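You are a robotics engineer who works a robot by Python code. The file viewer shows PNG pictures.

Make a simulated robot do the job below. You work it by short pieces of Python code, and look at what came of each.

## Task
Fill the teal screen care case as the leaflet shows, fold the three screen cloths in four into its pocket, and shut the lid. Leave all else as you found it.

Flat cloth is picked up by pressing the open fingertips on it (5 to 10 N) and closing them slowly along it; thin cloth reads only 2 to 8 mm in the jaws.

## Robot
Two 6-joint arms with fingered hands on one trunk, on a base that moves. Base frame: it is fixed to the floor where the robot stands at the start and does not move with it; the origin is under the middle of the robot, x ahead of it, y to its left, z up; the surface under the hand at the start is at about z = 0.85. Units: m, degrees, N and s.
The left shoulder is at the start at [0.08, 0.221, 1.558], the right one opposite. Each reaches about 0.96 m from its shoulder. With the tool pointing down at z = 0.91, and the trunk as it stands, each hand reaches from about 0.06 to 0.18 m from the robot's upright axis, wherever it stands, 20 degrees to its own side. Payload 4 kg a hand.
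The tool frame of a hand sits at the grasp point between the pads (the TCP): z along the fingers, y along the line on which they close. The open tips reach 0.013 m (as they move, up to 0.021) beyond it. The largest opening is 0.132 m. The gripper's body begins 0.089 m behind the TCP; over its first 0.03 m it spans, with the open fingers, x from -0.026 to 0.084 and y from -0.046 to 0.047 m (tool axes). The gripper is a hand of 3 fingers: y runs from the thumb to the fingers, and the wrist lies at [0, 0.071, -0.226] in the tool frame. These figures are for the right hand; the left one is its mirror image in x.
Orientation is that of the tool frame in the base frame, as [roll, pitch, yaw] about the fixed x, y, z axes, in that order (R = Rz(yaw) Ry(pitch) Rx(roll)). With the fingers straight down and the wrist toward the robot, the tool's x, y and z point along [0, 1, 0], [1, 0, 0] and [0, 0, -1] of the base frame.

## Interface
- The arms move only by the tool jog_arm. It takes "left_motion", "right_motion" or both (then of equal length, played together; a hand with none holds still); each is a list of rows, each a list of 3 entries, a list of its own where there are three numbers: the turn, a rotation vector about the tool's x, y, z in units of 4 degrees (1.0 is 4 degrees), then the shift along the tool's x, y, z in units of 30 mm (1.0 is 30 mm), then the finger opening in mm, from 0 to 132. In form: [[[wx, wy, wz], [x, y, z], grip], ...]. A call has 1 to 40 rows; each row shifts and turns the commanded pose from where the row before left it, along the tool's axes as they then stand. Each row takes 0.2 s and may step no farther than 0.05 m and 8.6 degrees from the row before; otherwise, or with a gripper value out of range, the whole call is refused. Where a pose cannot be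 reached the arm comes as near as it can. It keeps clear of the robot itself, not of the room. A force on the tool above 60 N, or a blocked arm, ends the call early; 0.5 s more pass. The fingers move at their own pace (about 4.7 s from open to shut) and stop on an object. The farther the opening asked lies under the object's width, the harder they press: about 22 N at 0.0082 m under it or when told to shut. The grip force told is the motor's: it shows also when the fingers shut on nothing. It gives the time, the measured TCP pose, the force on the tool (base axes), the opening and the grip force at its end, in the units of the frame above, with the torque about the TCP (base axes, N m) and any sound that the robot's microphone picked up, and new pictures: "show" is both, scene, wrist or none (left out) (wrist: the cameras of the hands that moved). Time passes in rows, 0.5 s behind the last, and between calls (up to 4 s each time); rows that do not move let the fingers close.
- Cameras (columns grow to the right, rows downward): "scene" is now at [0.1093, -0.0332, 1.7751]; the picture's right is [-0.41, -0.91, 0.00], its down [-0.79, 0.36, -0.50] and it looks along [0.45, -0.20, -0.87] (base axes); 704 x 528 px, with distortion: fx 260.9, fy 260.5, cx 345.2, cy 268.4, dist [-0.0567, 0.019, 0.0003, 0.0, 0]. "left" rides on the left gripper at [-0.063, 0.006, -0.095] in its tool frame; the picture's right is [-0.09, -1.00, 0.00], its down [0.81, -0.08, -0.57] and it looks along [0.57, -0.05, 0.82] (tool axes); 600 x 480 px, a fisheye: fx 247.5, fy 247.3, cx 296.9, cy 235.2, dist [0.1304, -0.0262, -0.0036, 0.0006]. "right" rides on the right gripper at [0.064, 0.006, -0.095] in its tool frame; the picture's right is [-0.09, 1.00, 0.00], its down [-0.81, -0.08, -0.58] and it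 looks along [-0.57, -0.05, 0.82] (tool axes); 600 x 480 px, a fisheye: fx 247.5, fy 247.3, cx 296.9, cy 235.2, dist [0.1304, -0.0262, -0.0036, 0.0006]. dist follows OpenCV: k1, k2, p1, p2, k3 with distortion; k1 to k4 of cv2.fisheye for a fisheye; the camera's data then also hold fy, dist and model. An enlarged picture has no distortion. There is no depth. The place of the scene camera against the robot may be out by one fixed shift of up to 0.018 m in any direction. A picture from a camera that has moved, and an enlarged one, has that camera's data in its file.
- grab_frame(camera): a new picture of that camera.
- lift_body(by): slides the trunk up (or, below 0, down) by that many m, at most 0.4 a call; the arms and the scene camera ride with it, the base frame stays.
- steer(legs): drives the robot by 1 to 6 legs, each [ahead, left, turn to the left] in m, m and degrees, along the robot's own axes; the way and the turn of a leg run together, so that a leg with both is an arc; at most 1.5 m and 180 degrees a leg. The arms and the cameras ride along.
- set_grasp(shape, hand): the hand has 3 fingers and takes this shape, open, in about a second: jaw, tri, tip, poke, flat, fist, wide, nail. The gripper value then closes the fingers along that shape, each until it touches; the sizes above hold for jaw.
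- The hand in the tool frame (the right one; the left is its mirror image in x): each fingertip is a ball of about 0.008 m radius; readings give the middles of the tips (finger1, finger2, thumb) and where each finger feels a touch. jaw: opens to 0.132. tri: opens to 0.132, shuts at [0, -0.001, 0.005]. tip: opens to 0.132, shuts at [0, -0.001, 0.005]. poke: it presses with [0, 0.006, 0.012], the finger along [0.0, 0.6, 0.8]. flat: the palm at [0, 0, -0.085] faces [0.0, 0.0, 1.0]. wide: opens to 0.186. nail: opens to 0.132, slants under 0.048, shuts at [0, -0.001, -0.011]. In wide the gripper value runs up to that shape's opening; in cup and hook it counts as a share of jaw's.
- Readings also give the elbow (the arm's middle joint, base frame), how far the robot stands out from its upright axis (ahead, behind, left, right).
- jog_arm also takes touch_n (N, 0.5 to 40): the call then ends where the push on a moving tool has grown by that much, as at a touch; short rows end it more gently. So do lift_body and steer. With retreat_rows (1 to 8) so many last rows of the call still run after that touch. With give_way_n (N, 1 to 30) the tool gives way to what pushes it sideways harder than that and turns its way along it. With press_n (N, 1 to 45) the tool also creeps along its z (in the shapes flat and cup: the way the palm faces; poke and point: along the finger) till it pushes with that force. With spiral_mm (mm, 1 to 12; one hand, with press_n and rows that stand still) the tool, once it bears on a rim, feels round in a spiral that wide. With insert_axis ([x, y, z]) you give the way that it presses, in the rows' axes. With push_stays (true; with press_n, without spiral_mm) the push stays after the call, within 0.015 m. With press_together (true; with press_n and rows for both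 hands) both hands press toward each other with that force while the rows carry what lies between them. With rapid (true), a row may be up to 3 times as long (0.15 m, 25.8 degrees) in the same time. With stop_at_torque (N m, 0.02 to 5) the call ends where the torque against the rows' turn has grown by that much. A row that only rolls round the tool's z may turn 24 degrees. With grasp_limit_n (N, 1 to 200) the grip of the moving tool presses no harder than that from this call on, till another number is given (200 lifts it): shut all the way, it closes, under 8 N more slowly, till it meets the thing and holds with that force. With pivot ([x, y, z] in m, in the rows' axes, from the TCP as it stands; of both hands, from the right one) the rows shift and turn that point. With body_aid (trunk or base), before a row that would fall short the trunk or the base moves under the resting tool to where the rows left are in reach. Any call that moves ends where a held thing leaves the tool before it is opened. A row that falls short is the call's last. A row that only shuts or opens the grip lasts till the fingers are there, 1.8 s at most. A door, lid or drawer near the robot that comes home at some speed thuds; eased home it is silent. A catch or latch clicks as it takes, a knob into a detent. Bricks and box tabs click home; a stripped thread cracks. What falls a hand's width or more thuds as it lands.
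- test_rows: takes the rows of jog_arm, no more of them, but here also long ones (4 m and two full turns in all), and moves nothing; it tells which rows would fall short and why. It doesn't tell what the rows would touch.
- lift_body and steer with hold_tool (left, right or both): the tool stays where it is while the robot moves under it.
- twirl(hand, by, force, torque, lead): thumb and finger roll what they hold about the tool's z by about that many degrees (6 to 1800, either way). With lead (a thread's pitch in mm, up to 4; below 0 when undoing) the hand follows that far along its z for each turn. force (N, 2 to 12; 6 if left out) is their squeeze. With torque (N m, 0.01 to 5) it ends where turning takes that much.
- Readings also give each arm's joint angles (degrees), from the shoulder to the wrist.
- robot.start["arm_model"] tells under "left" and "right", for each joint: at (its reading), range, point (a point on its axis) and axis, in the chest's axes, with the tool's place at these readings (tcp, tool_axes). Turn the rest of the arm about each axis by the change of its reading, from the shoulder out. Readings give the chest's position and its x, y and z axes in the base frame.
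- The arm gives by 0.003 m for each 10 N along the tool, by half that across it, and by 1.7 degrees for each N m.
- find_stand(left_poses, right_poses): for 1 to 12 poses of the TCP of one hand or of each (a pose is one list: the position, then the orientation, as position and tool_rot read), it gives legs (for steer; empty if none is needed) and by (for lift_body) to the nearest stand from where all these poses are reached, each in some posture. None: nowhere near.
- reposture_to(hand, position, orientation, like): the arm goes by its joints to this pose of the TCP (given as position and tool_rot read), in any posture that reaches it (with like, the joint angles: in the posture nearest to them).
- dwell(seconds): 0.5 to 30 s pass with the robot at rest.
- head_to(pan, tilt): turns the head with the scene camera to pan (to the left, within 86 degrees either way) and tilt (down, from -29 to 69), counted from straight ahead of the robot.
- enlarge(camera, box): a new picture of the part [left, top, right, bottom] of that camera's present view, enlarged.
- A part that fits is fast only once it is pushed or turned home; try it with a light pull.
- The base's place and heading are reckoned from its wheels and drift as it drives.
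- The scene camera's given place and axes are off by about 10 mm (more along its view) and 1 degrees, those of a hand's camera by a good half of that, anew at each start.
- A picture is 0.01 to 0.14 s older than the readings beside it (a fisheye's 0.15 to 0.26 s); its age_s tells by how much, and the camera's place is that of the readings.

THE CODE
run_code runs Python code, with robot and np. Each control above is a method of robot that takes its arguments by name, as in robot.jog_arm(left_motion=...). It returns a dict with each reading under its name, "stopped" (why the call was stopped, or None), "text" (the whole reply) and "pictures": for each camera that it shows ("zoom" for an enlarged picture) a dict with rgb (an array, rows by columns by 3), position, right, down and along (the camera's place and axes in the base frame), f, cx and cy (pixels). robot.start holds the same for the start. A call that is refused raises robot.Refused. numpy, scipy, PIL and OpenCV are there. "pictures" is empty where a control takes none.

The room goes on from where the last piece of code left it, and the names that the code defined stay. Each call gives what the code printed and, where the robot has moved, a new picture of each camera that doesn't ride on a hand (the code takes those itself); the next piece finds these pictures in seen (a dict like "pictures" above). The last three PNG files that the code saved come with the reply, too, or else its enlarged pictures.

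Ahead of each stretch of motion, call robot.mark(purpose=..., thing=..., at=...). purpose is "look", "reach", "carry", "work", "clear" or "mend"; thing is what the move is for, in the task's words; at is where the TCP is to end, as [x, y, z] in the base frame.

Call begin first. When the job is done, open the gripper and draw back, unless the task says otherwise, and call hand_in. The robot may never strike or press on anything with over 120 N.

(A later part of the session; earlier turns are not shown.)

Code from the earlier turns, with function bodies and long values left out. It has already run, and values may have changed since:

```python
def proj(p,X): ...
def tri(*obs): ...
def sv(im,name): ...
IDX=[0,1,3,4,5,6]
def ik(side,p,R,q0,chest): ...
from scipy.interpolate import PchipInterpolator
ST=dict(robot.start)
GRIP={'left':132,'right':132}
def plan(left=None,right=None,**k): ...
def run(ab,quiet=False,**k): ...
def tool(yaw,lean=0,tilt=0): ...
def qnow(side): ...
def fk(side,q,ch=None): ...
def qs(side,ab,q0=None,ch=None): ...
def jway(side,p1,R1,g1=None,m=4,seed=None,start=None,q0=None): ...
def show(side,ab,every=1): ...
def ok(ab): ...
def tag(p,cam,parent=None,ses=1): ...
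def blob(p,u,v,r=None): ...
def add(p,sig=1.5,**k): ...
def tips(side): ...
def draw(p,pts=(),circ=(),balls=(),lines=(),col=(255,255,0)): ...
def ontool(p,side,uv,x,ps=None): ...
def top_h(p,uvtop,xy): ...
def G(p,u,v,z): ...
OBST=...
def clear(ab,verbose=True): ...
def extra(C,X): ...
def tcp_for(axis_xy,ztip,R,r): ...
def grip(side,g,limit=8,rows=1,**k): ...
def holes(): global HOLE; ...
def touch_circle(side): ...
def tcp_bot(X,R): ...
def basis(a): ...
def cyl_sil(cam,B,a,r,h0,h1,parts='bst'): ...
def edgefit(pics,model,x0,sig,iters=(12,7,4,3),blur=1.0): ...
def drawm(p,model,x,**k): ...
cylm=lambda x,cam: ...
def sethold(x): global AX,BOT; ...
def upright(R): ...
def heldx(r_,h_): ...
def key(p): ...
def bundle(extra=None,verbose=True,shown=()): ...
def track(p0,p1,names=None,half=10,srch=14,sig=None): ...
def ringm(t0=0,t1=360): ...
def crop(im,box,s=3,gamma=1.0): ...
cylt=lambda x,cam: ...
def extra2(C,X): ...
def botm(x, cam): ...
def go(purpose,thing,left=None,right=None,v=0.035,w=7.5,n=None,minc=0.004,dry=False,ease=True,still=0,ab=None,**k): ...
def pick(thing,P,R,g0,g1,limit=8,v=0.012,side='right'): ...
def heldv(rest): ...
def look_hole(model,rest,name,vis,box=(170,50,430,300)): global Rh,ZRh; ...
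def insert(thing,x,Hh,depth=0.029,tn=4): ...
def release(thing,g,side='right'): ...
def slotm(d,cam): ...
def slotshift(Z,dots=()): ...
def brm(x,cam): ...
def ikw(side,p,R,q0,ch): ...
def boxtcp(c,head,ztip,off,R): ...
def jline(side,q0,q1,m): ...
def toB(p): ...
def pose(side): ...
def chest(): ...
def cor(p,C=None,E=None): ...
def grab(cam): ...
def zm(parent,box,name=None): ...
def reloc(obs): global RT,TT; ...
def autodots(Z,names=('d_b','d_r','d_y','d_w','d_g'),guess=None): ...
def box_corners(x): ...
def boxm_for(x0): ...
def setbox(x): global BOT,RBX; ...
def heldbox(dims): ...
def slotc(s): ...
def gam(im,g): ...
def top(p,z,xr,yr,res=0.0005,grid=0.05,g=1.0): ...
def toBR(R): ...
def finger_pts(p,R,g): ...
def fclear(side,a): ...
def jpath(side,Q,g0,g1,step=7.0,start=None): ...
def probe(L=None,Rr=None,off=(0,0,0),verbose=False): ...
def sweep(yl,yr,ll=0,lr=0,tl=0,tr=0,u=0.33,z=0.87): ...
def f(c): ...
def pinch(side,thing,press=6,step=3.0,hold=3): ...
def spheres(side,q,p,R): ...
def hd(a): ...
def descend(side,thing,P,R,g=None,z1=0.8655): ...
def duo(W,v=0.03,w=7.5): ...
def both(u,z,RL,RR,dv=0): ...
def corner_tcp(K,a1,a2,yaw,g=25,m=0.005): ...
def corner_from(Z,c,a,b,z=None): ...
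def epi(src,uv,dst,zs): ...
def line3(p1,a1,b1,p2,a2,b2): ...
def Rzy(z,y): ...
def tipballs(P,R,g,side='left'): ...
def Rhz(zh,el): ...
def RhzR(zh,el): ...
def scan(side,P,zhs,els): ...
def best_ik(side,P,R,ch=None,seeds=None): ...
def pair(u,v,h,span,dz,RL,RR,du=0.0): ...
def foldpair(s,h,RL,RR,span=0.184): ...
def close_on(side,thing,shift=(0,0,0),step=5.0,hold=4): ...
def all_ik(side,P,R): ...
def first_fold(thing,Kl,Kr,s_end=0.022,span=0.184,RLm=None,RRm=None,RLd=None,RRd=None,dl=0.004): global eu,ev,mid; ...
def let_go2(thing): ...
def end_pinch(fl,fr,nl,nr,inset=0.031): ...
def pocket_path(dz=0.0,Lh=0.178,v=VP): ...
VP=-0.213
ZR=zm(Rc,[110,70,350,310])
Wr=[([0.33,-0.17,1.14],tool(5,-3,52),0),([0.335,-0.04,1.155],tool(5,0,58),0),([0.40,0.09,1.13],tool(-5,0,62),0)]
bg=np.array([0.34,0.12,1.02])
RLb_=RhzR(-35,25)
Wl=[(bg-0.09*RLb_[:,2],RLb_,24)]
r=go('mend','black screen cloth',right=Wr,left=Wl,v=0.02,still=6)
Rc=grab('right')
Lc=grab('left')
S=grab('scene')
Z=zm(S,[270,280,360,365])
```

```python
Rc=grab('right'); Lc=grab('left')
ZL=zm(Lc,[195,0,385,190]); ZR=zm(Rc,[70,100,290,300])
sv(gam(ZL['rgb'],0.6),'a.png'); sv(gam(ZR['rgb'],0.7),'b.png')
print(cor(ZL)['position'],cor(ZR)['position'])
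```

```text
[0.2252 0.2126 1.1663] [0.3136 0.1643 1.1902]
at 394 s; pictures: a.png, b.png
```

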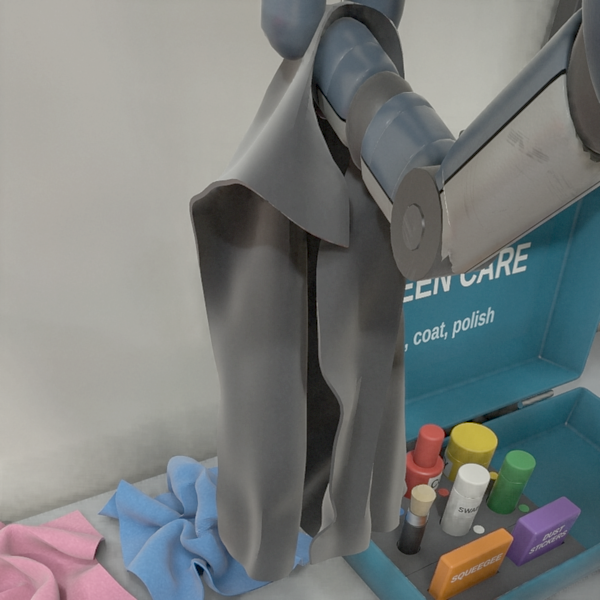

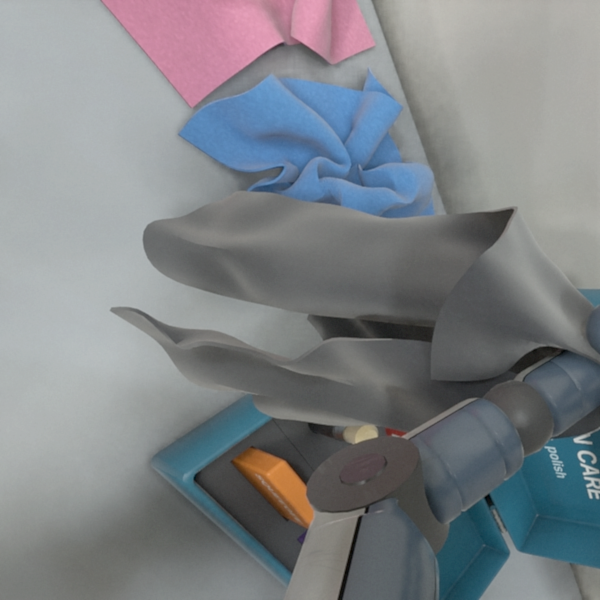

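```python
T,e=tri((cor(ZL),310,563),(cor(ZR),111,310)); print('b',T,e)
def match(p1,a,p2,poly):
    poly=np.array(poly,float); c=np.concatenate([np.linspace(poly[i],poly[i+1],20) for i in range(len(poly)-1)])
    X,e=min((tri((cor(p1),*a),(cor(p2),*b)) for b in c),key=lambda t:t[1][0]); return X,e
up=[(111,310),(130,309),(165,328),(220,335),(280,360),(330,340),(432,342)]; bot=[(111,310),(160,345),(180,375),(245,395),(262,415)]
for a in ((318,535),(328,490),(340,415)): print('up',a,match(ZL,a,ZR,up))
for a in ((340,557),(368,548),(372,532),(400,528)): print('bot',a,match(ZL,a,ZR,bot))
print('a',tri((cor(ZL),350,246),(cor(ZR),432,380)),'left wing bottom',tri((cor(ZL),258,581),(cor(ZR),145,245)))
```

```text
b [0.3567 0.1155 0.9969] [0.0004, 0.0004]
up (318, 535) (array([0.36  , 0.111 , 1.0075]), [0.0, 0.0])
up (328, 490) (array([0.3694, 0.1013, 1.019 ]), [0.0, 0.0])
up (340, 415) (array([0.3641, 0.1043, 1.0546]), [0.0001, 0.0001])
bot (340, 557) (array([0.3627, 0.0952, 0.9851]), [0.0, 0.0])
bot (368, 548) (array([0.3699, 0.0724, 0.9738]), [0.0, 0.0])
bot (372, 532) (array([0.3708, 0.0712, 0.9827]), [0.0001, 0.0001])
bot (400, 528) (array([0.3783, 0.0465, 0.9683]), [0.0013, 0.0013])
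a (array([0.3769, 0.0974, 1.0961]), [0.0006, 0.0006]) left wing bottom (array([0.3863, 0.1221, 0.9604]), [0.002, 0.002])
at 394 s; pictures: none, as the robot has not moved
```

```python
RK=RhzR(-45,22); bite=np.array([0.3645,0.1005,0.9995]); PK=bite-0.005*RK[:,2]
print([(RK.T@(np.array(x)-PK)).round(4).tolist() for x in (T,[0.36,0.111,1.0075],[0.3694,0.1013,1.019],[0.3627,0.0952,0.9851],[0.3699,0.0724,0.9738],[0.3863,0.1221,0.99])])
r=go('reach','black screen cloth',left=[(PK-0.04*RK[:,2],RK,20),(PK,RK,19)],v=0.013,still=3)
Rc=grab('right'); Lc=grab('left')
if r:
    ZL=zm(Lc,[220,140,380,300]); ZR=zm(Rc,[50,130,190,270])
    sv(gam(ZL['rgb'],0.55),'a.png'); sv(gam(ZR['rgb'],0.7),'b.png')
```

```text
[[0.0084, 0.0051, -0.009], [-0.0034, 0.0042, -0.0078], [-0.0192, 0.004, 0.0004], [0.0124, -0.005, 0.0127], [0.015, -0.0161, 0.0366], [0.0088, 0.0307, 0.0087]]
left end q [ -5. -16.  95.  75. -80.   6.] min margin 29 ikerr 0.0000
{}
t 396.9 stopped: None chest z 1.5574 []
  left [0.362  0.1032 1.0018] err [ 0.7 -0.6  0.4] [-0.1 -0.1  0.2] F [-1.7  2.   0.2] w 0.0191 gf 0.0
at 397 s; pictures: scene, a.png, b.png
```

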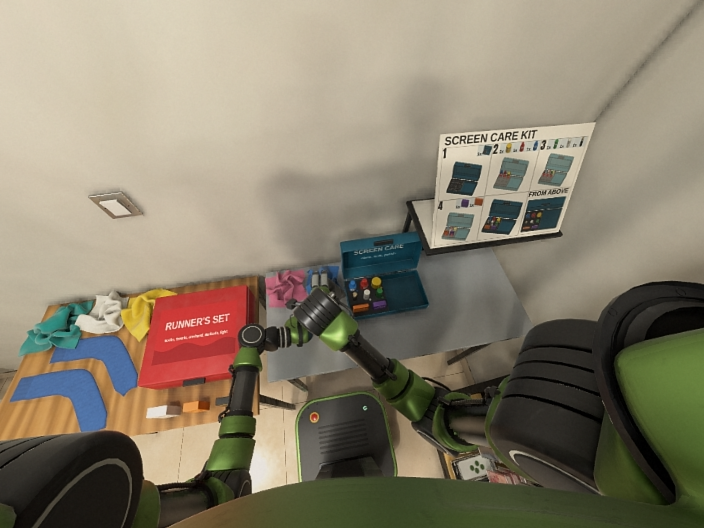

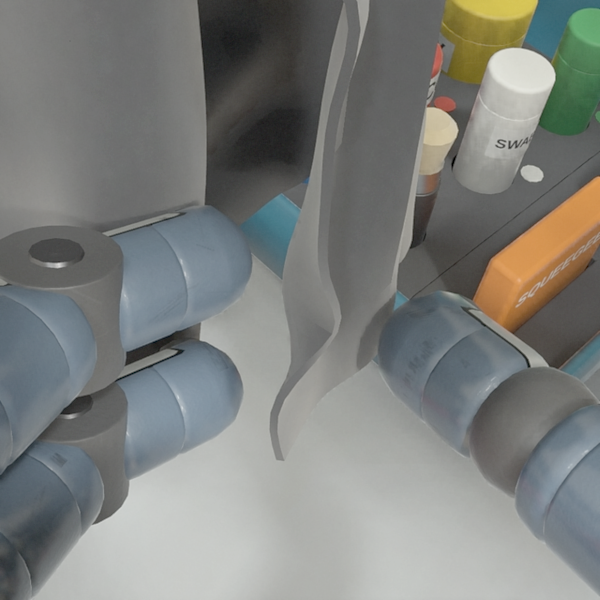

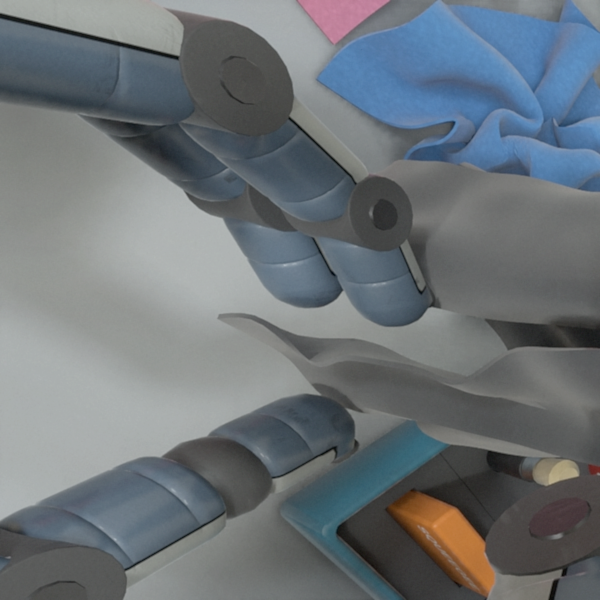

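```python
close_on('left','black screen cloth',(0,0,0.002),step=4.0)
pr,Rr=pose('right')
ab=duo([(([0.36,0.185,1.04],tool(25,-35,30)),([0.385,0.075,1.10],tool(0,5,60))),(([0.355,0.215,1.11],tool(5,-15,50)),([0.365,0.08,1.07],tool(10,15,52))),(([0.355,0.20,1.153],tool(-10,0,62)),([0.36,0.095,1.05],tool(20,25,45)))],v=0.016,w=6)
r=go('mend','black screen cloth',ab=ab,still=3)
Rc=grab('right'); Lc=grab('left'); S=grab('scene'); Z=zm(S,[260,280,370,365])
if r: sv(gam(Rc['rgb'],0.6),'a.png'); sv(gam(Lc['rgb'],0.6),'b.png'); sv(gam(Z['rgb'],0.6),'c.png')
```

```text
closed None 0.005 21.7
rows 17 span [0.134 0.131 0.129 0.128 0.128 0.128 0.128 0.128 0.129 0.132 0.137 0.141 0.144 0.146 0.147 0.147 0.147]
left end q [-27. -22. 140.  -6. -96.  15.] min margin 7 ikerr 0.0000
right end q [ -18.  -12.  117.   26. -100.    5.] min margin 15 ikerr 0.0000
{'arms': (-0.014, 'cam', 'cam', 7)}
NOT RUN -0.014 20
at 400 s; pictures: scene, 920_zoom.png
```

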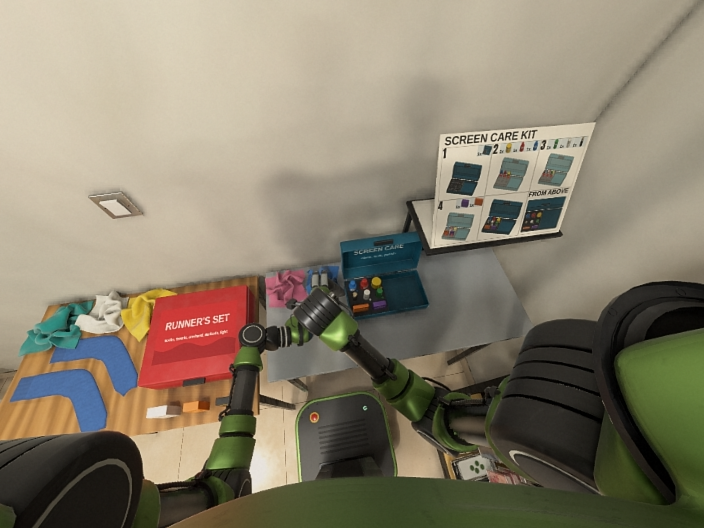

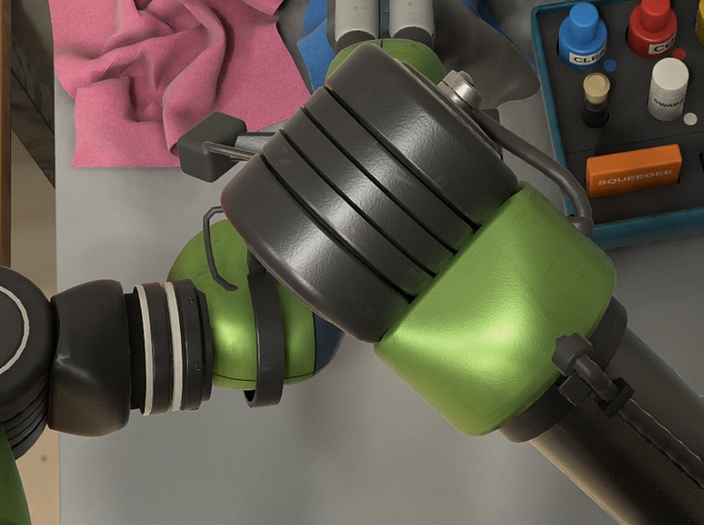

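```python
ab=duo([(([0.36,0.15,1.012],tool(35,-50,15)),([0.385,0.07,1.10],tool(45,0,52))),(([0.36,0.20,1.06],tool(15,-28,38)),([0.375,0.07,1.085],tool(95,-10,42))),(([0.36,0.21,1.11],tool(0,-10,54)),([0.365,0.08,1.06],RhzR(45,50))),(([0.36,0.195,1.15],tool(-10,0,62)),([0.36,0.095,1.045],RhzR(68,50)))],v=0.016,w=7)
r=go('mend','black screen cloth',ab=ab,still=3)
Rc=grab('right'); Lc=grab('left'); S=grab('scene'); Z=zm(S,[260,280,370,365])
if r: sv(gam(Rc['rgb'],0.6),'a.png'); sv(gam(Lc['rgb'],0.6),'b.png'); sv(gam(Z['rgb'],0.6),'c.png')
```

```text
rows 27 span [0.133 0.126 0.122 0.121 0.122 0.125 0.13  0.133 0.134 0.135 0.136 0.14  0.141 0.145]
left end q [-27. -21. 139.  -6. -96.  15.] min margin 8 ikerr 0.0000
right end q [ -24.  -18.  119.   -9.  -48. -117.] min margin 9 ikerr 0.0000
{'arms': (0.028, 'cam', 'cam', 2)}
t 405.7 stopped: None chest z 1.5574 []
  left [0.36   0.1948 1.1496] err [-0.  -0.2 -0.4] [-0.3  0.2  0.2] F [-1.  -0.3 -2.3] w 0.0043 gf 22.3
  right [0.3601 0.0954 1.0471] err [0.1 0.4 2.1] [-0.1 -0.4 -0.2] F [-0.1  1.4  4. ] w 0.0066 gf 21.6
at 406 s; pictures: scene, a.png, b.png, c.png
```

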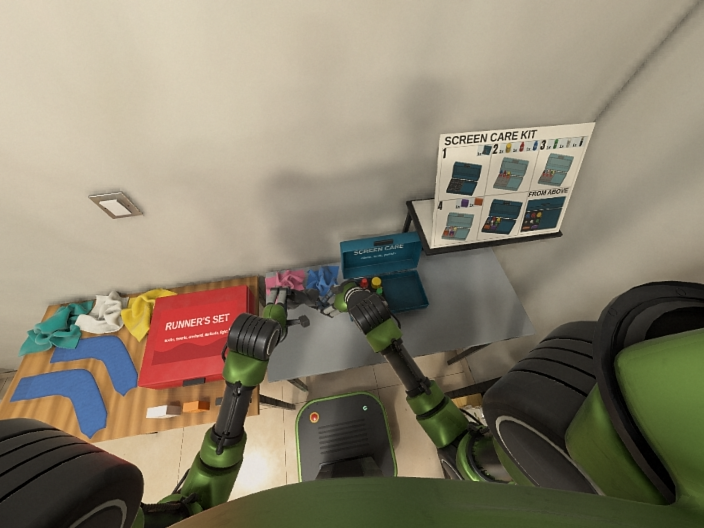

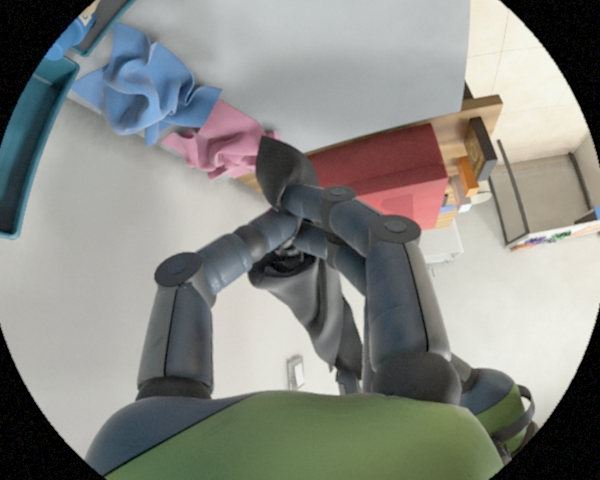

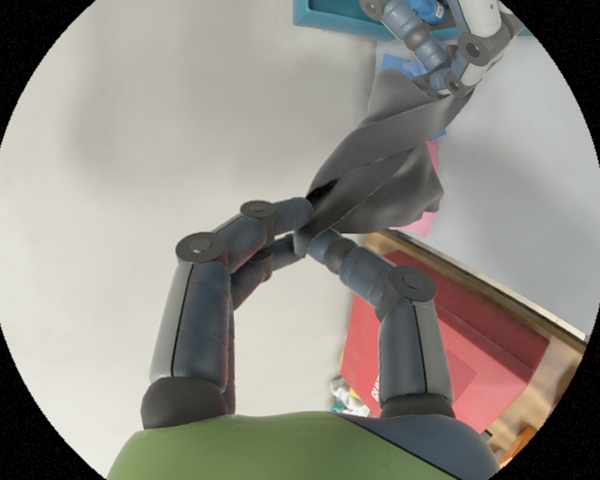

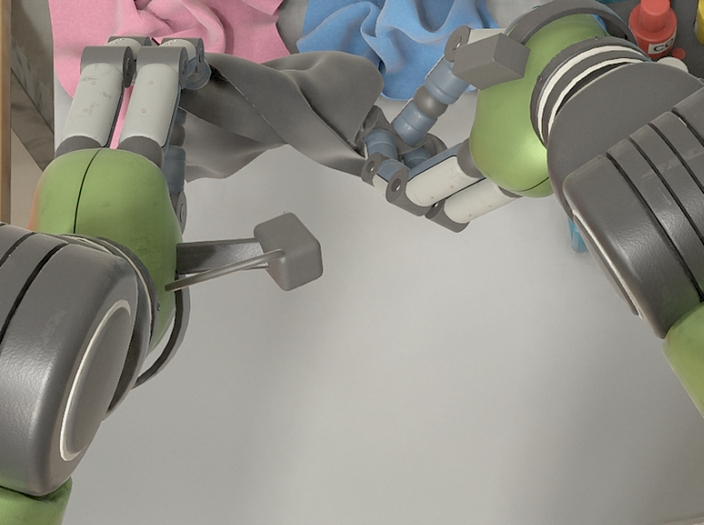

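```python
release('black screen cloth',24,'right')
r=go('clear','black screen cloth',right=[([0.345,0.06,1.05],RhzR(70,46),24),([0.335,0.04,1.015],RhzR(72,40),24)],v=0.014,still=10)
Rc=grab('right'); Lc=grab('left'); S=grab('scene'); Z=zm(S,[260,280,370,365])
if r: sv(gam(Rc['rgb'],0.6),'a.png'); sv(gam(Lc['rgb'],0.6),'b.png'); sv(gam(Z['rgb'],0.6),'c.png')
```

```text
released 0.0238 None
right end q [  -4.  -25.  115.   32.  -35. -156.] min margin 16 ikerr 0.0000
{}
t 410.6 stopped: None chest z 1.5574 []
  right [0.3351 0.0395 1.0152] err [ 0.1 -0.5  0.2] [-0.2  0.4  0.3] F [ 0.8 -0.3  1.3] w 0.0244 gf 0.0
at 411 s; pictures: scene, a.png, b.png, c.png
```

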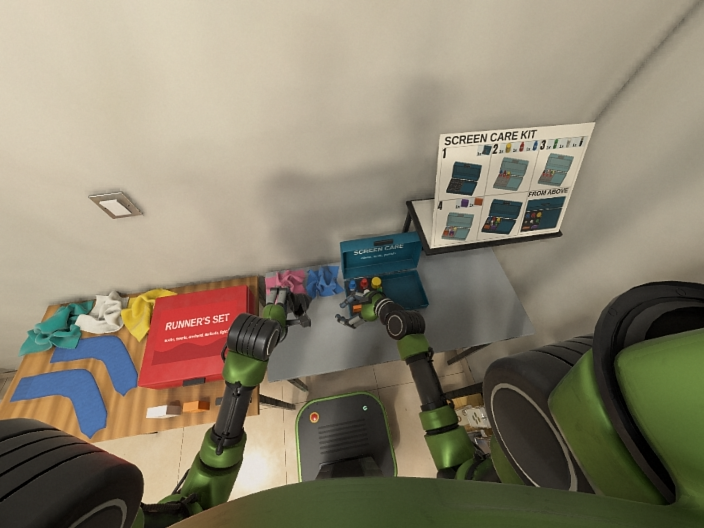

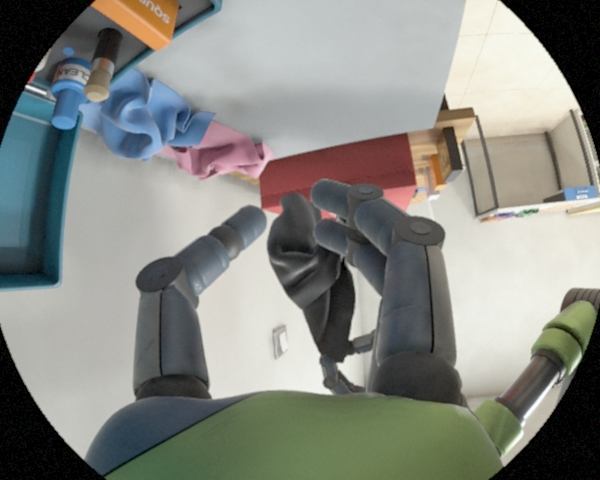

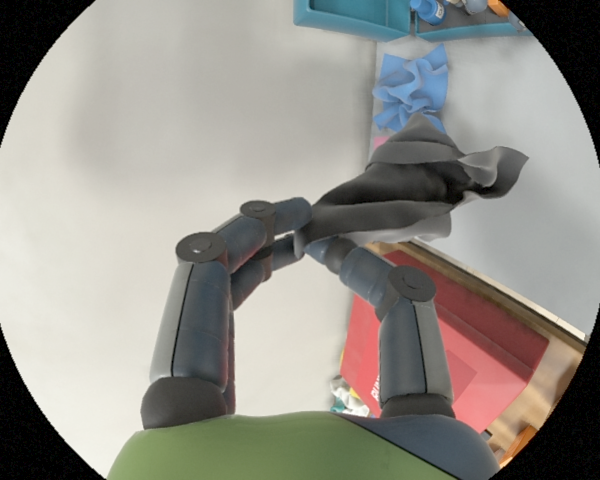

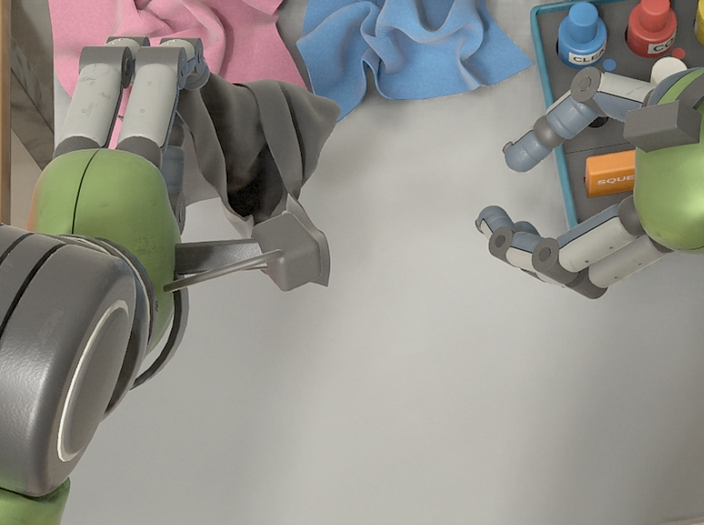

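```python
print(OBST); print(GRIP)
pl=grab('left'); pr=grab('right'); ps=grab('scene')
Zs=zm(ps,[260,270,380,365])
sv(gam(pl['rgb'],0.6),'l.png'); sv(gam(pr['rgb'],0.6),'r.png'); sv(gam(Zs['rgb'],0.6),'s.png')
```

```text
{'shelf': ([0.405, -0.685, 1.136], [0.64, -0.222, 1.5]), 'lid': ([0.535, -0.295, 0.89], [0.63, 0.008, 1.06]), 'wall': ([0.63, -2, 0], [1, 2, 3]), 'rack': ([-1, -1, 0], [0.06, -0.43, 2]), 'rwall': ([-1, -1, 0], [1, -0.71, 2]), 'table': ([0.185, -0.67, 0.8], [0.62, 0.315, 0.8505]), 'case': ([0.35, -0.293, 0.83], [0.51, 0.005, 0.892]), 'redbox': ([0.27, 0.345, 0.8], [0.6, 0.75, 0.93]), 'items': ([0.36, -0.135, 0.88], [0.5, -0.01, 0.931])}
{'left': 0, 'right': 24.0}
at 411 s; pictures: l.png, r.png, s.png
```

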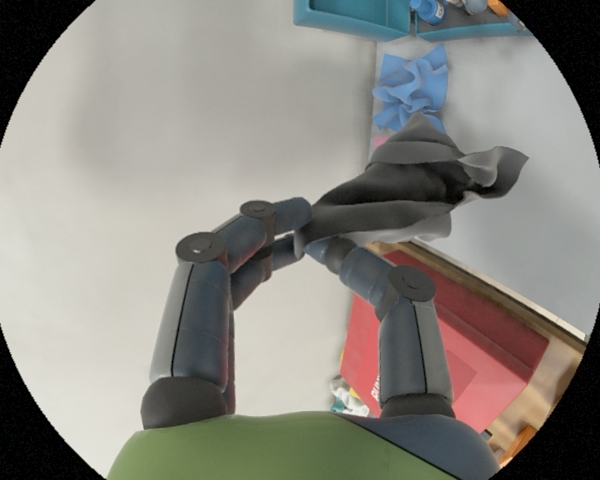

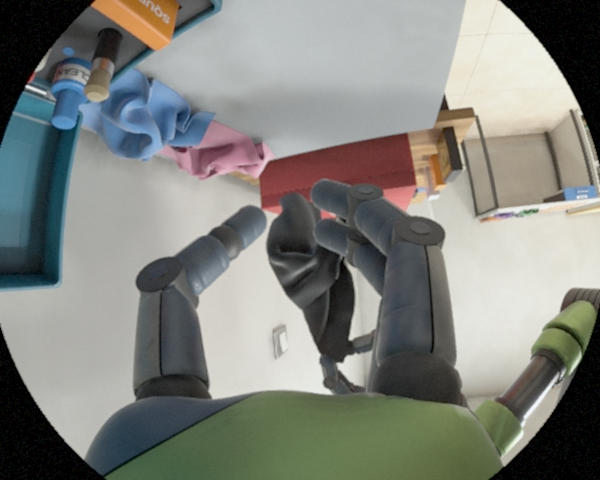

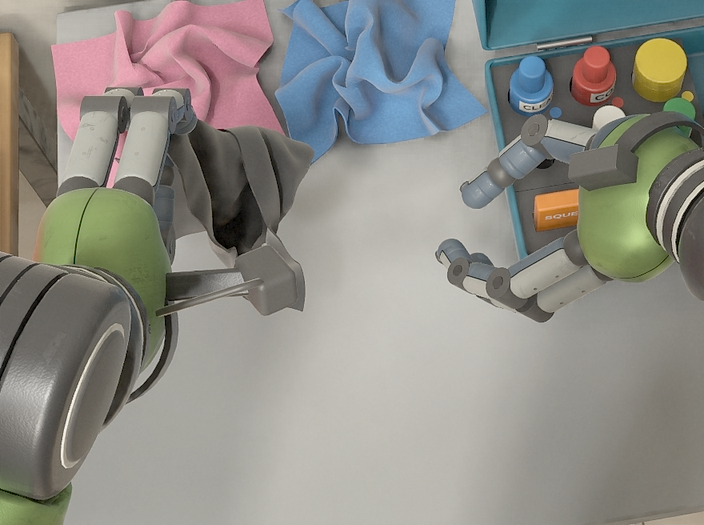

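```python
Zl=zm(pl,[340,90,560,266]); Zr=zm(pr,[225,180,405,380]); Zs=zm(ps,[280,282,330,335])
sv(gam(Zl['rgb'],0.55),'l.png'); sv(gam(Zr['rgb'],0.5),'r.png'); sv(gam(Zs['rgb'],0.6),'s.png')
print(Zl['rgb'].shape,Zr['rgb'].shape,Zs['rgb'].shape)
```

```text
(600, 600, 3) (600, 600, 3) (525, 704, 3)
at 411 s; pictures: l.png, r.png, s.png
```

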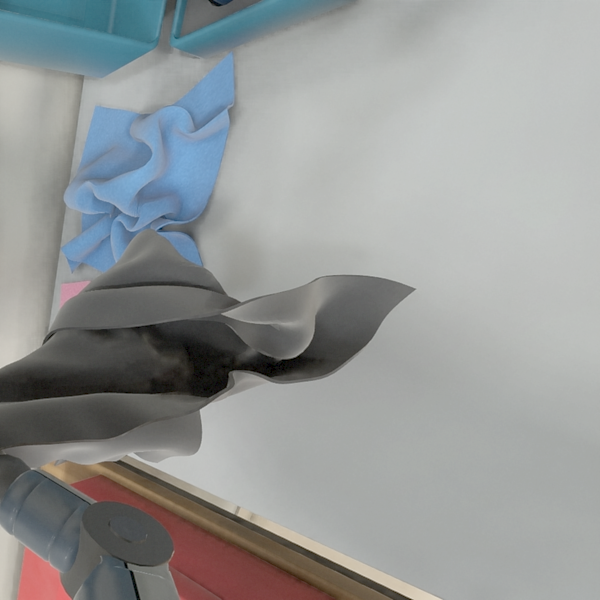

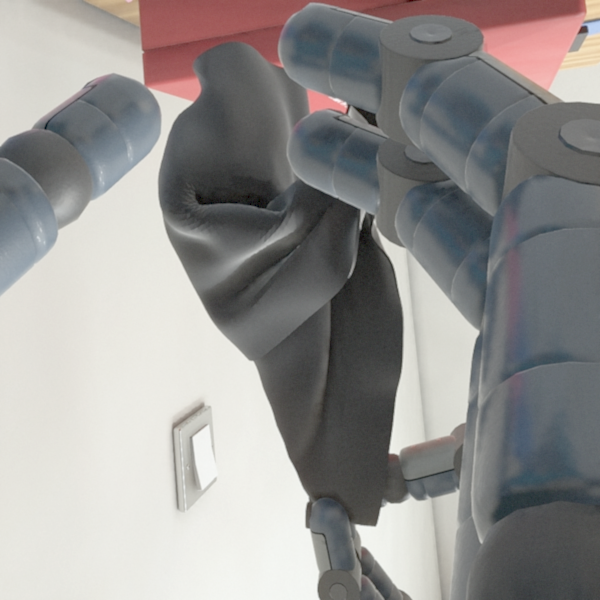

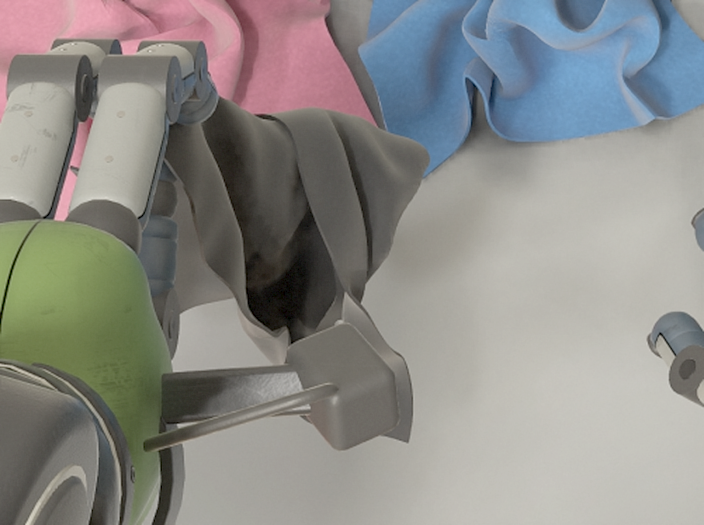

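```python
K,e=tri((cor(Zl),415,289),(cor(Zs),408,442)); print(K,e,np.linalg.norm(K-pose('left')[0]))
print('cams',cor(pl)['position'],cor(ps)['position'],cor(pr)['position'])
X1,e=tri((cor(Zl),222,313),(cor(Zs),345,292)); print('X1',X1,e)
X2,e=tri((cor(Zl),232,372),(cor(Zs),287,329)); print('X2',X2,e)
X3,e=match(Zl,(330,276),Zs,[(411,420),(411,385),(402,357),(388,348)]); print('X3',X3,e)
X4,e=tri((cor(Zl),145,229),(cor(Zs),428,152)); print('X4',X4,e)
print(proj(cor(Zr),np.array([K,X1,X2,X3,X4])))
sv(gam(draw(Zr,pts=[K,X1,X2,X3,X4]),0.5),'r.png')
Zl2=zm(pl,[440,120,540,220]); sv(gam(Zl2['rgb'],0.55),'l.png')
```

```text
[0.3165 0.1462 0.9651] [0.0002, 0.0002] 0.19629138583683245
cams [0.2608 0.1395 1.2086] [0.037  0.0758 1.7935] [ 0.289  -0.0783  1.0339]
X1 [0.333  0.153  1.0627] [0.0007, 0.0007]
X2 [0.322  0.1696 1.0681] [0.0001, 0.0001]
X3 [0.3355 0.1429 0.9883] [0.0001, 0.0001]
X4 [0.3899 0.1261 1.0314] [0.0011, 0.0011]
[[381.3006  -0.1608]
 [363.8678 291.2223]
 [404.0242 298.8771]
 [330.1353  73.9965]
 [173.3508 214.2039]]
at 411 s; pictures: r.png, l.png
```

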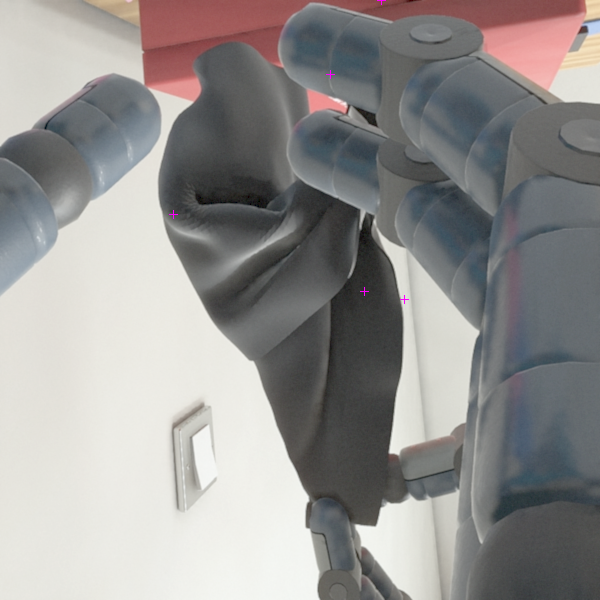

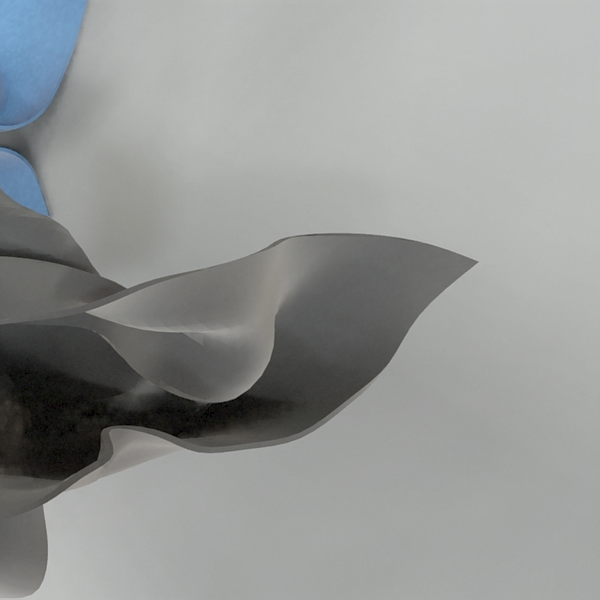

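```python
Zs2=zm(ps,[298,305,320,332]); sv(gam(Zs2['rgb'],0.6),'s.png')
for a in [(430,303),(405,340),(380,375),(300,438),(200,450)]:
    print(a,[np.round(G(Zl2,*a,z),3).tolist() for z in (0.97,0.99,1.01,1.03)])
for a in [(430,245),(370,235),(290,237),(270,360),(215,402),(130,290)]:
    print(a,[np.round(G(Zl2,*a,z),3).tolist() for z in (0.97,0.99,1.01,1.03)])
Zr2=zm(pr,[300,160,380,260]); sv(gam(Zr2['rgb'],0.5),'r.png')
```

```text
(430, 303) [[0.318, 0.154, 0.97], [0.314, 0.153, 0.99], [0.309, 0.152, 1.01], [0.304, 0.15, 1.03]]
(405, 340) [[0.319, 0.161, 0.97], [0.314, 0.159, 0.99], [0.31, 0.158, 1.01], [0.305, 0.156, 1.03]]
(380, 375) [[0.32, 0.168, 0.97], [0.315, 0.166, 0.99], [0.31, 0.163, 1.01], [0.305, 0.161, 1.03]]
(300, 438) [[0.328, 0.183, 0.97], [0.322, 0.18, 0.99], [0.317, 0.176, 1.01], [0.311, 0.172, 1.03]]
(200, 450) [[0.344, 0.191, 0.97], [0.337, 0.186, 0.99], [0.33, 0.182, 1.01], [0.323, 0.178, 1.03]]
(430, 245) [[0.322, 0.144, 0.97], [0.317, 0.143, 0.99], [0.312, 0.143, 1.01], [0.307, 0.143, 1.03]]
(370, 235) [[0.332, 0.143, 0.97], [0.326, 0.142, 0.99], [0.32, 0.142, 1.01], [0.314, 0.142, 1.03]]
(290, 237) [[0.344, 0.144, 0.97], [0.337, 0.143, 0.99], [0.33, 0.143, 1.01], [0.323, 0.143, 1.03]]
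(270, 360) [[0.339, 0.168, 0.97], [0.332, 0.166, 0.99], [0.326, 0.164, 1.01], [0.319, 0.161, 1.03]]
(215, 402) [[0.345, 0.179, 0.97], [0.338, 0.176, 0.99], [0.331, 0.173, 1.01], [0.324, 0.169, 1.03]]
(130, 290) [[0.371, 0.157, 0.97], [0.362, 0.156, 0.99], [0.353, 0.154, 1.01], [0.343, 0.153, 1.03]]
at 411 s; pictures: s.png, r.png
```

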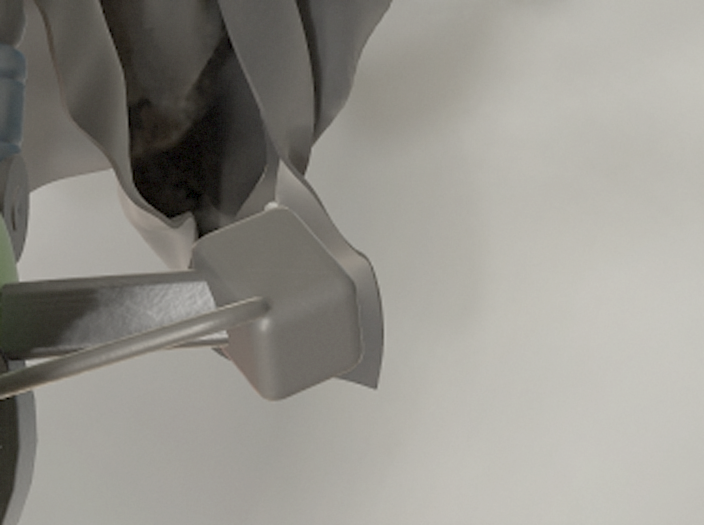

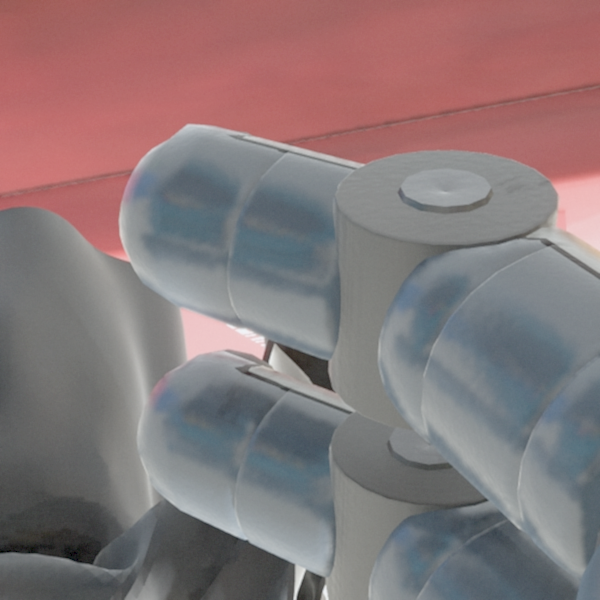

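```python
eb,s=line3(Zl2,(478,262),(430,303),Zs2,(376,389),(336,377)); print('b edge',eb.round(2),s)
for a in [(430,245),(370,235),(290,237)]:
    print(a,match(Zl2,a,Zs2,[(376,389),(381,360),(383,320),(380,290),(371,262),(360,250),(340,232)]))
for a in [(450,285),(430,303),(415,322)]:
    print(a,match(Zl2,a,Zs2,[(376,389),(336,377),(296,365)]))
# U-lay feasibility
for nm,RLs,RRs in [('y90',[tool(-93,-8,44),tool(-94,-13,39),tool(-97,-15,35)],[RhzR(-2,68),tool(85,-24,-6),tool(83,-25,-15)]),
                   ('y-90',[tool(-93,-8,44),tool(-94,-13,39),tool(-97,-15,35)],[tool(-90,22,0),tool(-90,24,6),tool(-90,25,15)])]:
    for (v,h),RL,RR in zip([(0.23,1.056),(0.09,0.945),(0.18,0.876)],RLs,RRs):
        PL=np.array([0.39,v,h]); PR=np.array([0.206,v,h])
        print(nm,v,h,all_ik('left',PL,RL),all_ik('right',PR,RR),probe(L=[(PL,RL)],Rr=[(PR,RR)]))
```

```text
b edge [0.33 0.88 0.33] 0.0719924974376129
(430, 245) (array([0.3227, 0.1439, 0.9689]), [0.0001, 0.0001])
(370, 235) (array([0.3305, 0.1425, 0.9742]), [0.0, 0.0])
(290, 237) (array([0.3363, 0.1432, 0.9926]), [0.0, 0.0])
(450, 285) (array([0.3173, 0.1506, 0.9689]), [0.0, 0.0])
(430, 303) (array([0.3182, 0.1539, 0.9714]), [0.0, 0.0])
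(415, 322) (array([0.3159, 0.1566, 0.9835]), [0.0, 0.0])
y90 0.23 1.056 [] [] left hand would fall short: row 1 (row 1: joint 5 at its end (1 is at the shoulder); short by 0.017 m and 16.0 degrees; no clear posture reaches the l / right hand would fall short: row 1 (row 1: joint 5 at its end (1 is at the shoulder); short by 0.065 m and 21.0 degrees; no clear posture reaches the 
y90 0.09 0.945 [[-19, 14, 74, 2, -102, -75]] [] right hand would fall short: row 1 (row 1: joint 5 at its end (1 is at the shoulder); short by 0.026 m and 14.0 degrees; no clear posture reaches the 
y90 0.18 0.876 [[-10, 16, 61, -4, -92, -87]] [] right hand would fall short: row 1 (row 1: joint 5 at its end (1 is at the shoulder); short by 0.05 m and 20.0 degrees; no clear posture reaches the l
y-90 0.23 1.056 [] [[-66, -11, 121, 0, -66, 148]] left hand would fall short: row 1 (row 1: joint 5 at its end (1 is at the shoulder); short by 0.02 m and 18.0 degrees; no clear posture reaches the la / right hand would fall short: row 1 (row 1: joint 6 at its end (1 is at the shoulder); short by 0.175 m and 93.0 degrees; another posture of the arm re
y-90 0.09 0.945 [[-19, 14, 74, 2, -102, -75]] [[-55, -28, 116, 3, -47, 136]] right hand would fall short: row 1 (row 1: joint 6 at its end (1 is at the shoulder); short by 0.134 m and 109.0 degrees; another posture of the arm r
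y-90 0.18 0.876 [[-10, 16, 61, -4, -92, -87]] [[-70, -10, 90, 164, 49, -19], [-70, -10, 90, -16, -49, 161]] right hand would fall short: row 1 (row 1: joint 6 at its end (1 is at the shoulder); short by 0.183 m and 100.0 degrees; another posture of the arm r
at 411 s; pictures: scene
```

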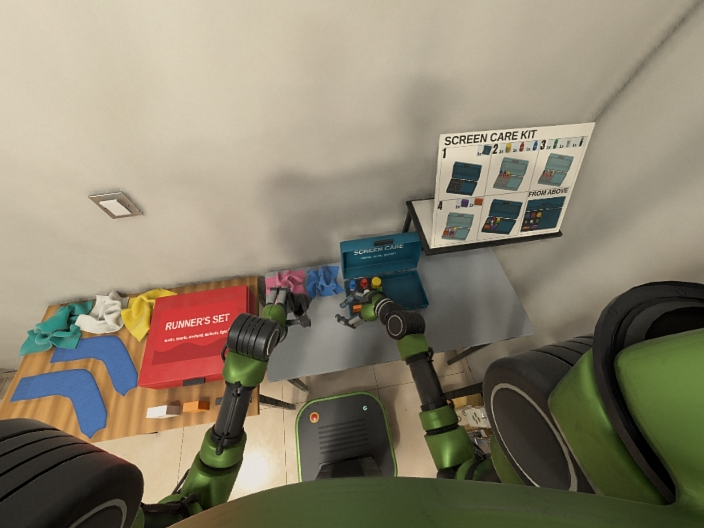

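```python
def ikq(side,P,R,seed,off=(0,0,0)):
    q0=np.array(qnow(side),float); q0[IDX]=seed
    q,e=ik(side,np.array(P,float)-off,R,q0,chest()); return q,e
for du in (0,-0.06,-0.12):
  off=np.array([du,0,0]); print('du',du)
  for (v,h),RL,RR in zip([(0.19,1.056),(0.057,0.945),(0.145,0.876)],[tool(-88,0,48),tool(-92,-8,42),tool(-95,-12,35)],[tool(-90,22,0),tool(-88,24,6),tool(-85,25,15)]):
    PL=np.array([0.356,v,h]); PR=np.array([0.172,v,h])
    ql,el=ikq('left',PL,RL,[-10,14,74,0,-100,-75],off); qr,er=ikq('right',PR,RR,[-60,-11,110,0,-60,140],off)
    SL=spheres('left',ql,PL-off,RL); SR=spheres('right',qr,PR-off,RR)
    print(v,h,ql[IDX].round(),round(el,3),qr[IDX].round(),round(er,3),min((round(float(np.linalg.norm(c-c2)-r-r2),3),n,n2) for n,c,r in SL for n2,c2,r2 in SR),probe(Rr=[(PR,RR)],off=off)[-60:])
```

```text
du 0
0.19 1.056 [  -2.   -3.  113.    8. -109.  -83.] 0.0 [-70. -19. 127.  -3. -64. 152.] 0.0 (0.033, 'fore0', 'body') t by 0.179 m and 98.0 degrees; another posture of the arm re
0.057 0.945 [-24.   7.  84.   5. -98. -68.] 0.0 [-57. -36. 120.   3. -43. 136.] 0.0 (0.084, 'cam', 'cam') t by 0.159 m and 113.0 degrees; another posture of the arm r
0.145 0.876 [-15.   9.  71.  -3. -93. -80.] 0.0 [-73. -17.  97. -16. -48. 160.] 0.0 (0.083, 'cam', 'cam') t by 0.204 m and 113.0 degrees; another posture of the arm r
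du -0.06
0.19 1.056 [  -2.    6.  102.    8. -107.  -84.] 0.0 [-58. -14. 124.   6. -65. 140.] 0.0 (0.033, 'fore0', 'body') t by 0.144 m and 97.0 degrees; another posture of the arm re
0.057 0.945 [-21.  16.  72.   5. -95. -71.] 0.0 [-42. -30. 117.  16. -49. 116.] 0.0 (0.084, 'cam', 'cam') t by 0.112 m and 113.0 degrees; another posture of the arm r
0.145 0.876 [-13.  19.  56.  -3. -88. -82.] 0.0 [-61. -14.  94.  -7. -46. 144.] 0.0 (0.083, 'cam', 'cam') t by 0.173 m and 113.0 degrees; another posture of the arm r
du -0.12
0.19 1.056 [  -2.   15.   90.    8. -105.  -84.] 0.0 [-49.  -9. 119.  13. -68. 130.] 0.0 (0.036, 'fore0', 'body') t by 0.128 m and 99.0 degrees; the last pose is in reach wit
0.057 0.945 [-18.  27.  55.   4. -90. -74.] 0.0 [-32. -22. 112.  23. -55. 105.] 0.0 (0.084, 'cam', 'cam') t by 0.075 m and 113.0 degrees; another posture of the arm r
0.145 0.876 [-12.  35.  31.  -4. -78. -82.] 0.0 [-52.  -9.  90.   1. -46. 131.] 0.0 (0.083, 'cam', 'cam') t by 0.153 m and 113.0 degrees; another posture of the arm r
at 411 s; pictures: scene
```

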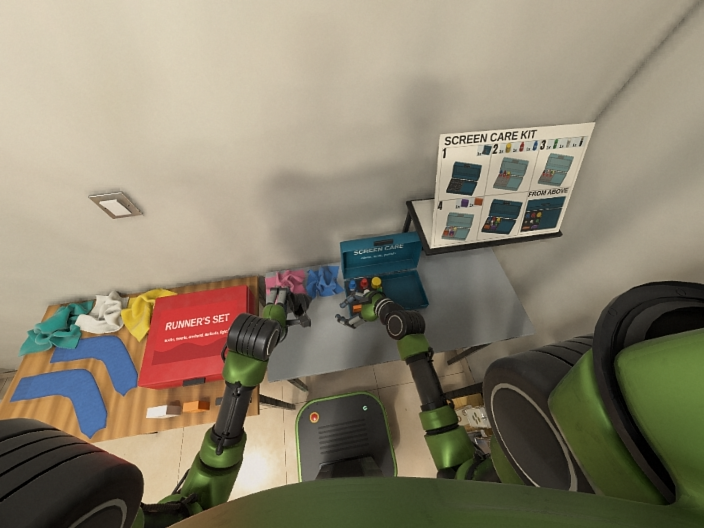

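```python
bis=np.array([0.63,0.34,0.70]); bis/=np.linalg.norm(bis)
for yaw,tilt in [(28,110),(28,100),(40,105),(15,105)]:
    Rg=tool(yaw,0,tilt); Pg=K+0.017*bis-0.005*Rg[:,2]; Pp=Pg-0.04*Rg[:,2]
    print(yaw,tilt,all_ik('right',Pg,Rg),all_ik('right',Pp,Rg))
Rg=tool(28,0,108); Pg=K+0.017*bis-0.005*Rg[:,2]; Pp=Pg-0.042*Rg[:,2]
q1,e=ikq('right',Pp,Rg,[-40,-40,110,0,0,-20]); print(q1[IDX],e)
W=jway('right',Pp,Rg,22,m=8,seed=q1)
for w_ in W: print(w_[0].round(3),w_[1][:,2].round(2))
go('reach','black cloth',right=W,dry=True)
```

```text
28 110 [[-54, -16, 72, 65, 27, -53], [-54, -16, 72, -115, -27, 127]] [[-60, -19, 71, 66, 33, -50], [-60, -19, 71, -114, -33, 130]]
28 100 [[-54, -20, 84, 105, 23, -93], [-54, -20, 84, -75, -23, 87]] [[-60, -24, 85, 100, 28, -84], [-60, -24, 85, -80, -27, 96]]
40 105 [[-39, -20, 79, -11, 6, 10]] [[-38, -24, 79, -8, 9, 8]]
15 105 [[-66, -14, 75, 97, 45, -73], [-65, -14, 75, -83, -45, 107]] [[-74, -16, 74, 99, 52, -68], [-74, -16, 74, -81, -52, 112]]
[-60.197  -20.3193  74.0345  71.9929  31.3282 -55.8169] 1.7731091977948769e-12
[0.335 0.091 1.021] [ 0.25  0.86 -0.45]
[0.33  0.131 1.028] [ 0.29  0.93 -0.25]
[0.324 0.159 1.032] [ 0.34  0.94 -0.06]
[0.318 0.174 1.031] [0.42 0.9  0.1 ]
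[0.311 0.178 1.023] [0.52 0.82 0.22]
[0.305 0.171 1.008] [0.63 0.72 0.29]
[0.297 0.155 0.987] [0.74 0.59 0.32]
[0.288 0.131 0.962] [0.84 0.45 0.31]
right end q [-60. -20.  74.  72.  31. -56.] min margin 19 ikerr 0.0000
{('right', 'table'): (0.029, 'body', 18)}
NOT RUN 0.029 18
at 411 s; pictures: scene
```

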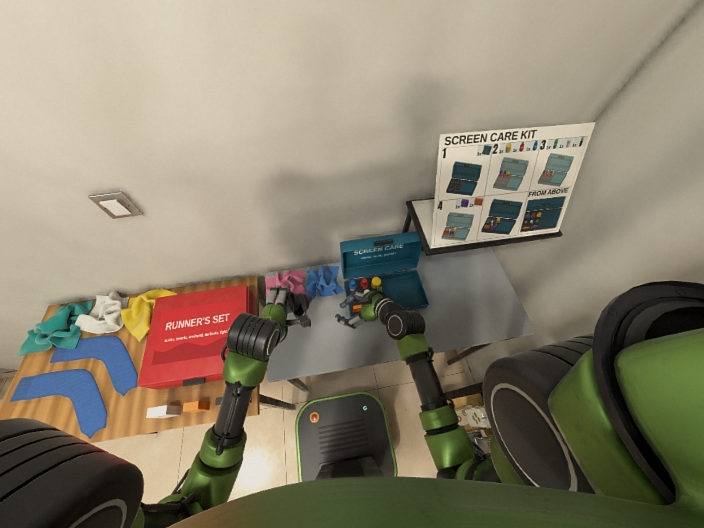

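```python
def oway(side,Ps,qend,m=10,dip=0.0,g1=None,q0=None):
    """orientation from the joint-space line, positions along a given polyline"""
    q0=qnow(side) if q0 is None else q0; Ps=np.array(Ps,float); s=np.r_[0,np.cumsum(np.linalg.norm(np.diff(Ps,axis=0),axis=1))]; f=PchipInterpolator(s/s[-1],Ps); out=[]
    for i in range(1,m+1):
        t=i/m; q=q0+(qend-q0)*t; q[IDX[4]]+=dip*np.sin(np.pi*t)
        out.append((np.array(f(t)),fk(side,q)[1],None if g1 is None else GRIP[side]+(g1-GRIP[side])*t))
    return out
Rg=tool(22,0,104); Pg=K+0.017*bis-0.005*Rg[:,2]; Pp=Pg-0.042*Rg[:,2]
q1,e=ikq('right',Pp,Rg,[-60,-24,85,-80,-27,96]); print(q1[IDX],e)
OBST['cloth']=([0.312,0.125,0.96],[0.40,0.21,1.15])
for dip in (0,-15):
    W=oway('right',[pose('right')[0],[0.30,0.07,0.99],Pp],q1,dip=dip,g1=22); W[-1]=(Pp,Rg,22)
    ab=plan(right=W); Q,E=qs('right',ab['right']); print(np.round(np.array(Q)[::2][:,IDX]).astype(int))
    go('reach','black cloth',right=W,dry=True)
```

```text
[-68.0468 -20.1346  78.242  -86.0802 -40.4425 109.4078] 1.7146975832505206e-14
[[  -4  -25  115   30  -37 -152]
 [  -4  -25  114   25  -41 -135]
 [  -7  -27  114   17  -43 -114]
 [ -13  -29  114    6  -43  -89]
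 [ -23  -32  113   -9  -41  -56]
 [ -36  -32  110  -28  -41  -17]
 [ -50  -31  104  -45  -44   22]
 [ -60  -28   96  -59  -45   54]
 [ -66  -24   87  -72  -44   82]
 [ -68  -21   80  -83  -41  105]]
right end q [-68. -20.  78. -86. -40. 109.] min margin 20 ikerr 0.0000
{('right', 'table'): (0.039, 'body', 20)}
NOT RUN 0.039 20
[[  -4  -25  115   30  -38 -151]
 [  -3  -23  114   25  -48 -136]
 [  -6  -23  115   16  -55 -116]
 [ -12  -24  116    5  -60  -93]
 [ -22  -26  118   -7  -64  -67]
 [ -35  -28  117  -21  -66  -36]
 [ -49  -28  113  -34  -68   -4]
 [ -60  -27  105  -45  -67   25]
 [ -67  -25   97  -55  -62   51]
 [ -69  -23   88  -66  -55   74]
 [ -69  -21   82  -78  -45   96]
 [ -68  -20   78  -86  -40  109]]
right end q [-68. -20.  78. -86. -40. 109.] min margin 21 ikerr 0.0000
{('right', 'table'): (0.039, 'body', 23), ('right', 'cloth'): (0.042, 'pip', 12)}
NOT RUN 0.039 23
at 411 s; pictures: scene
```

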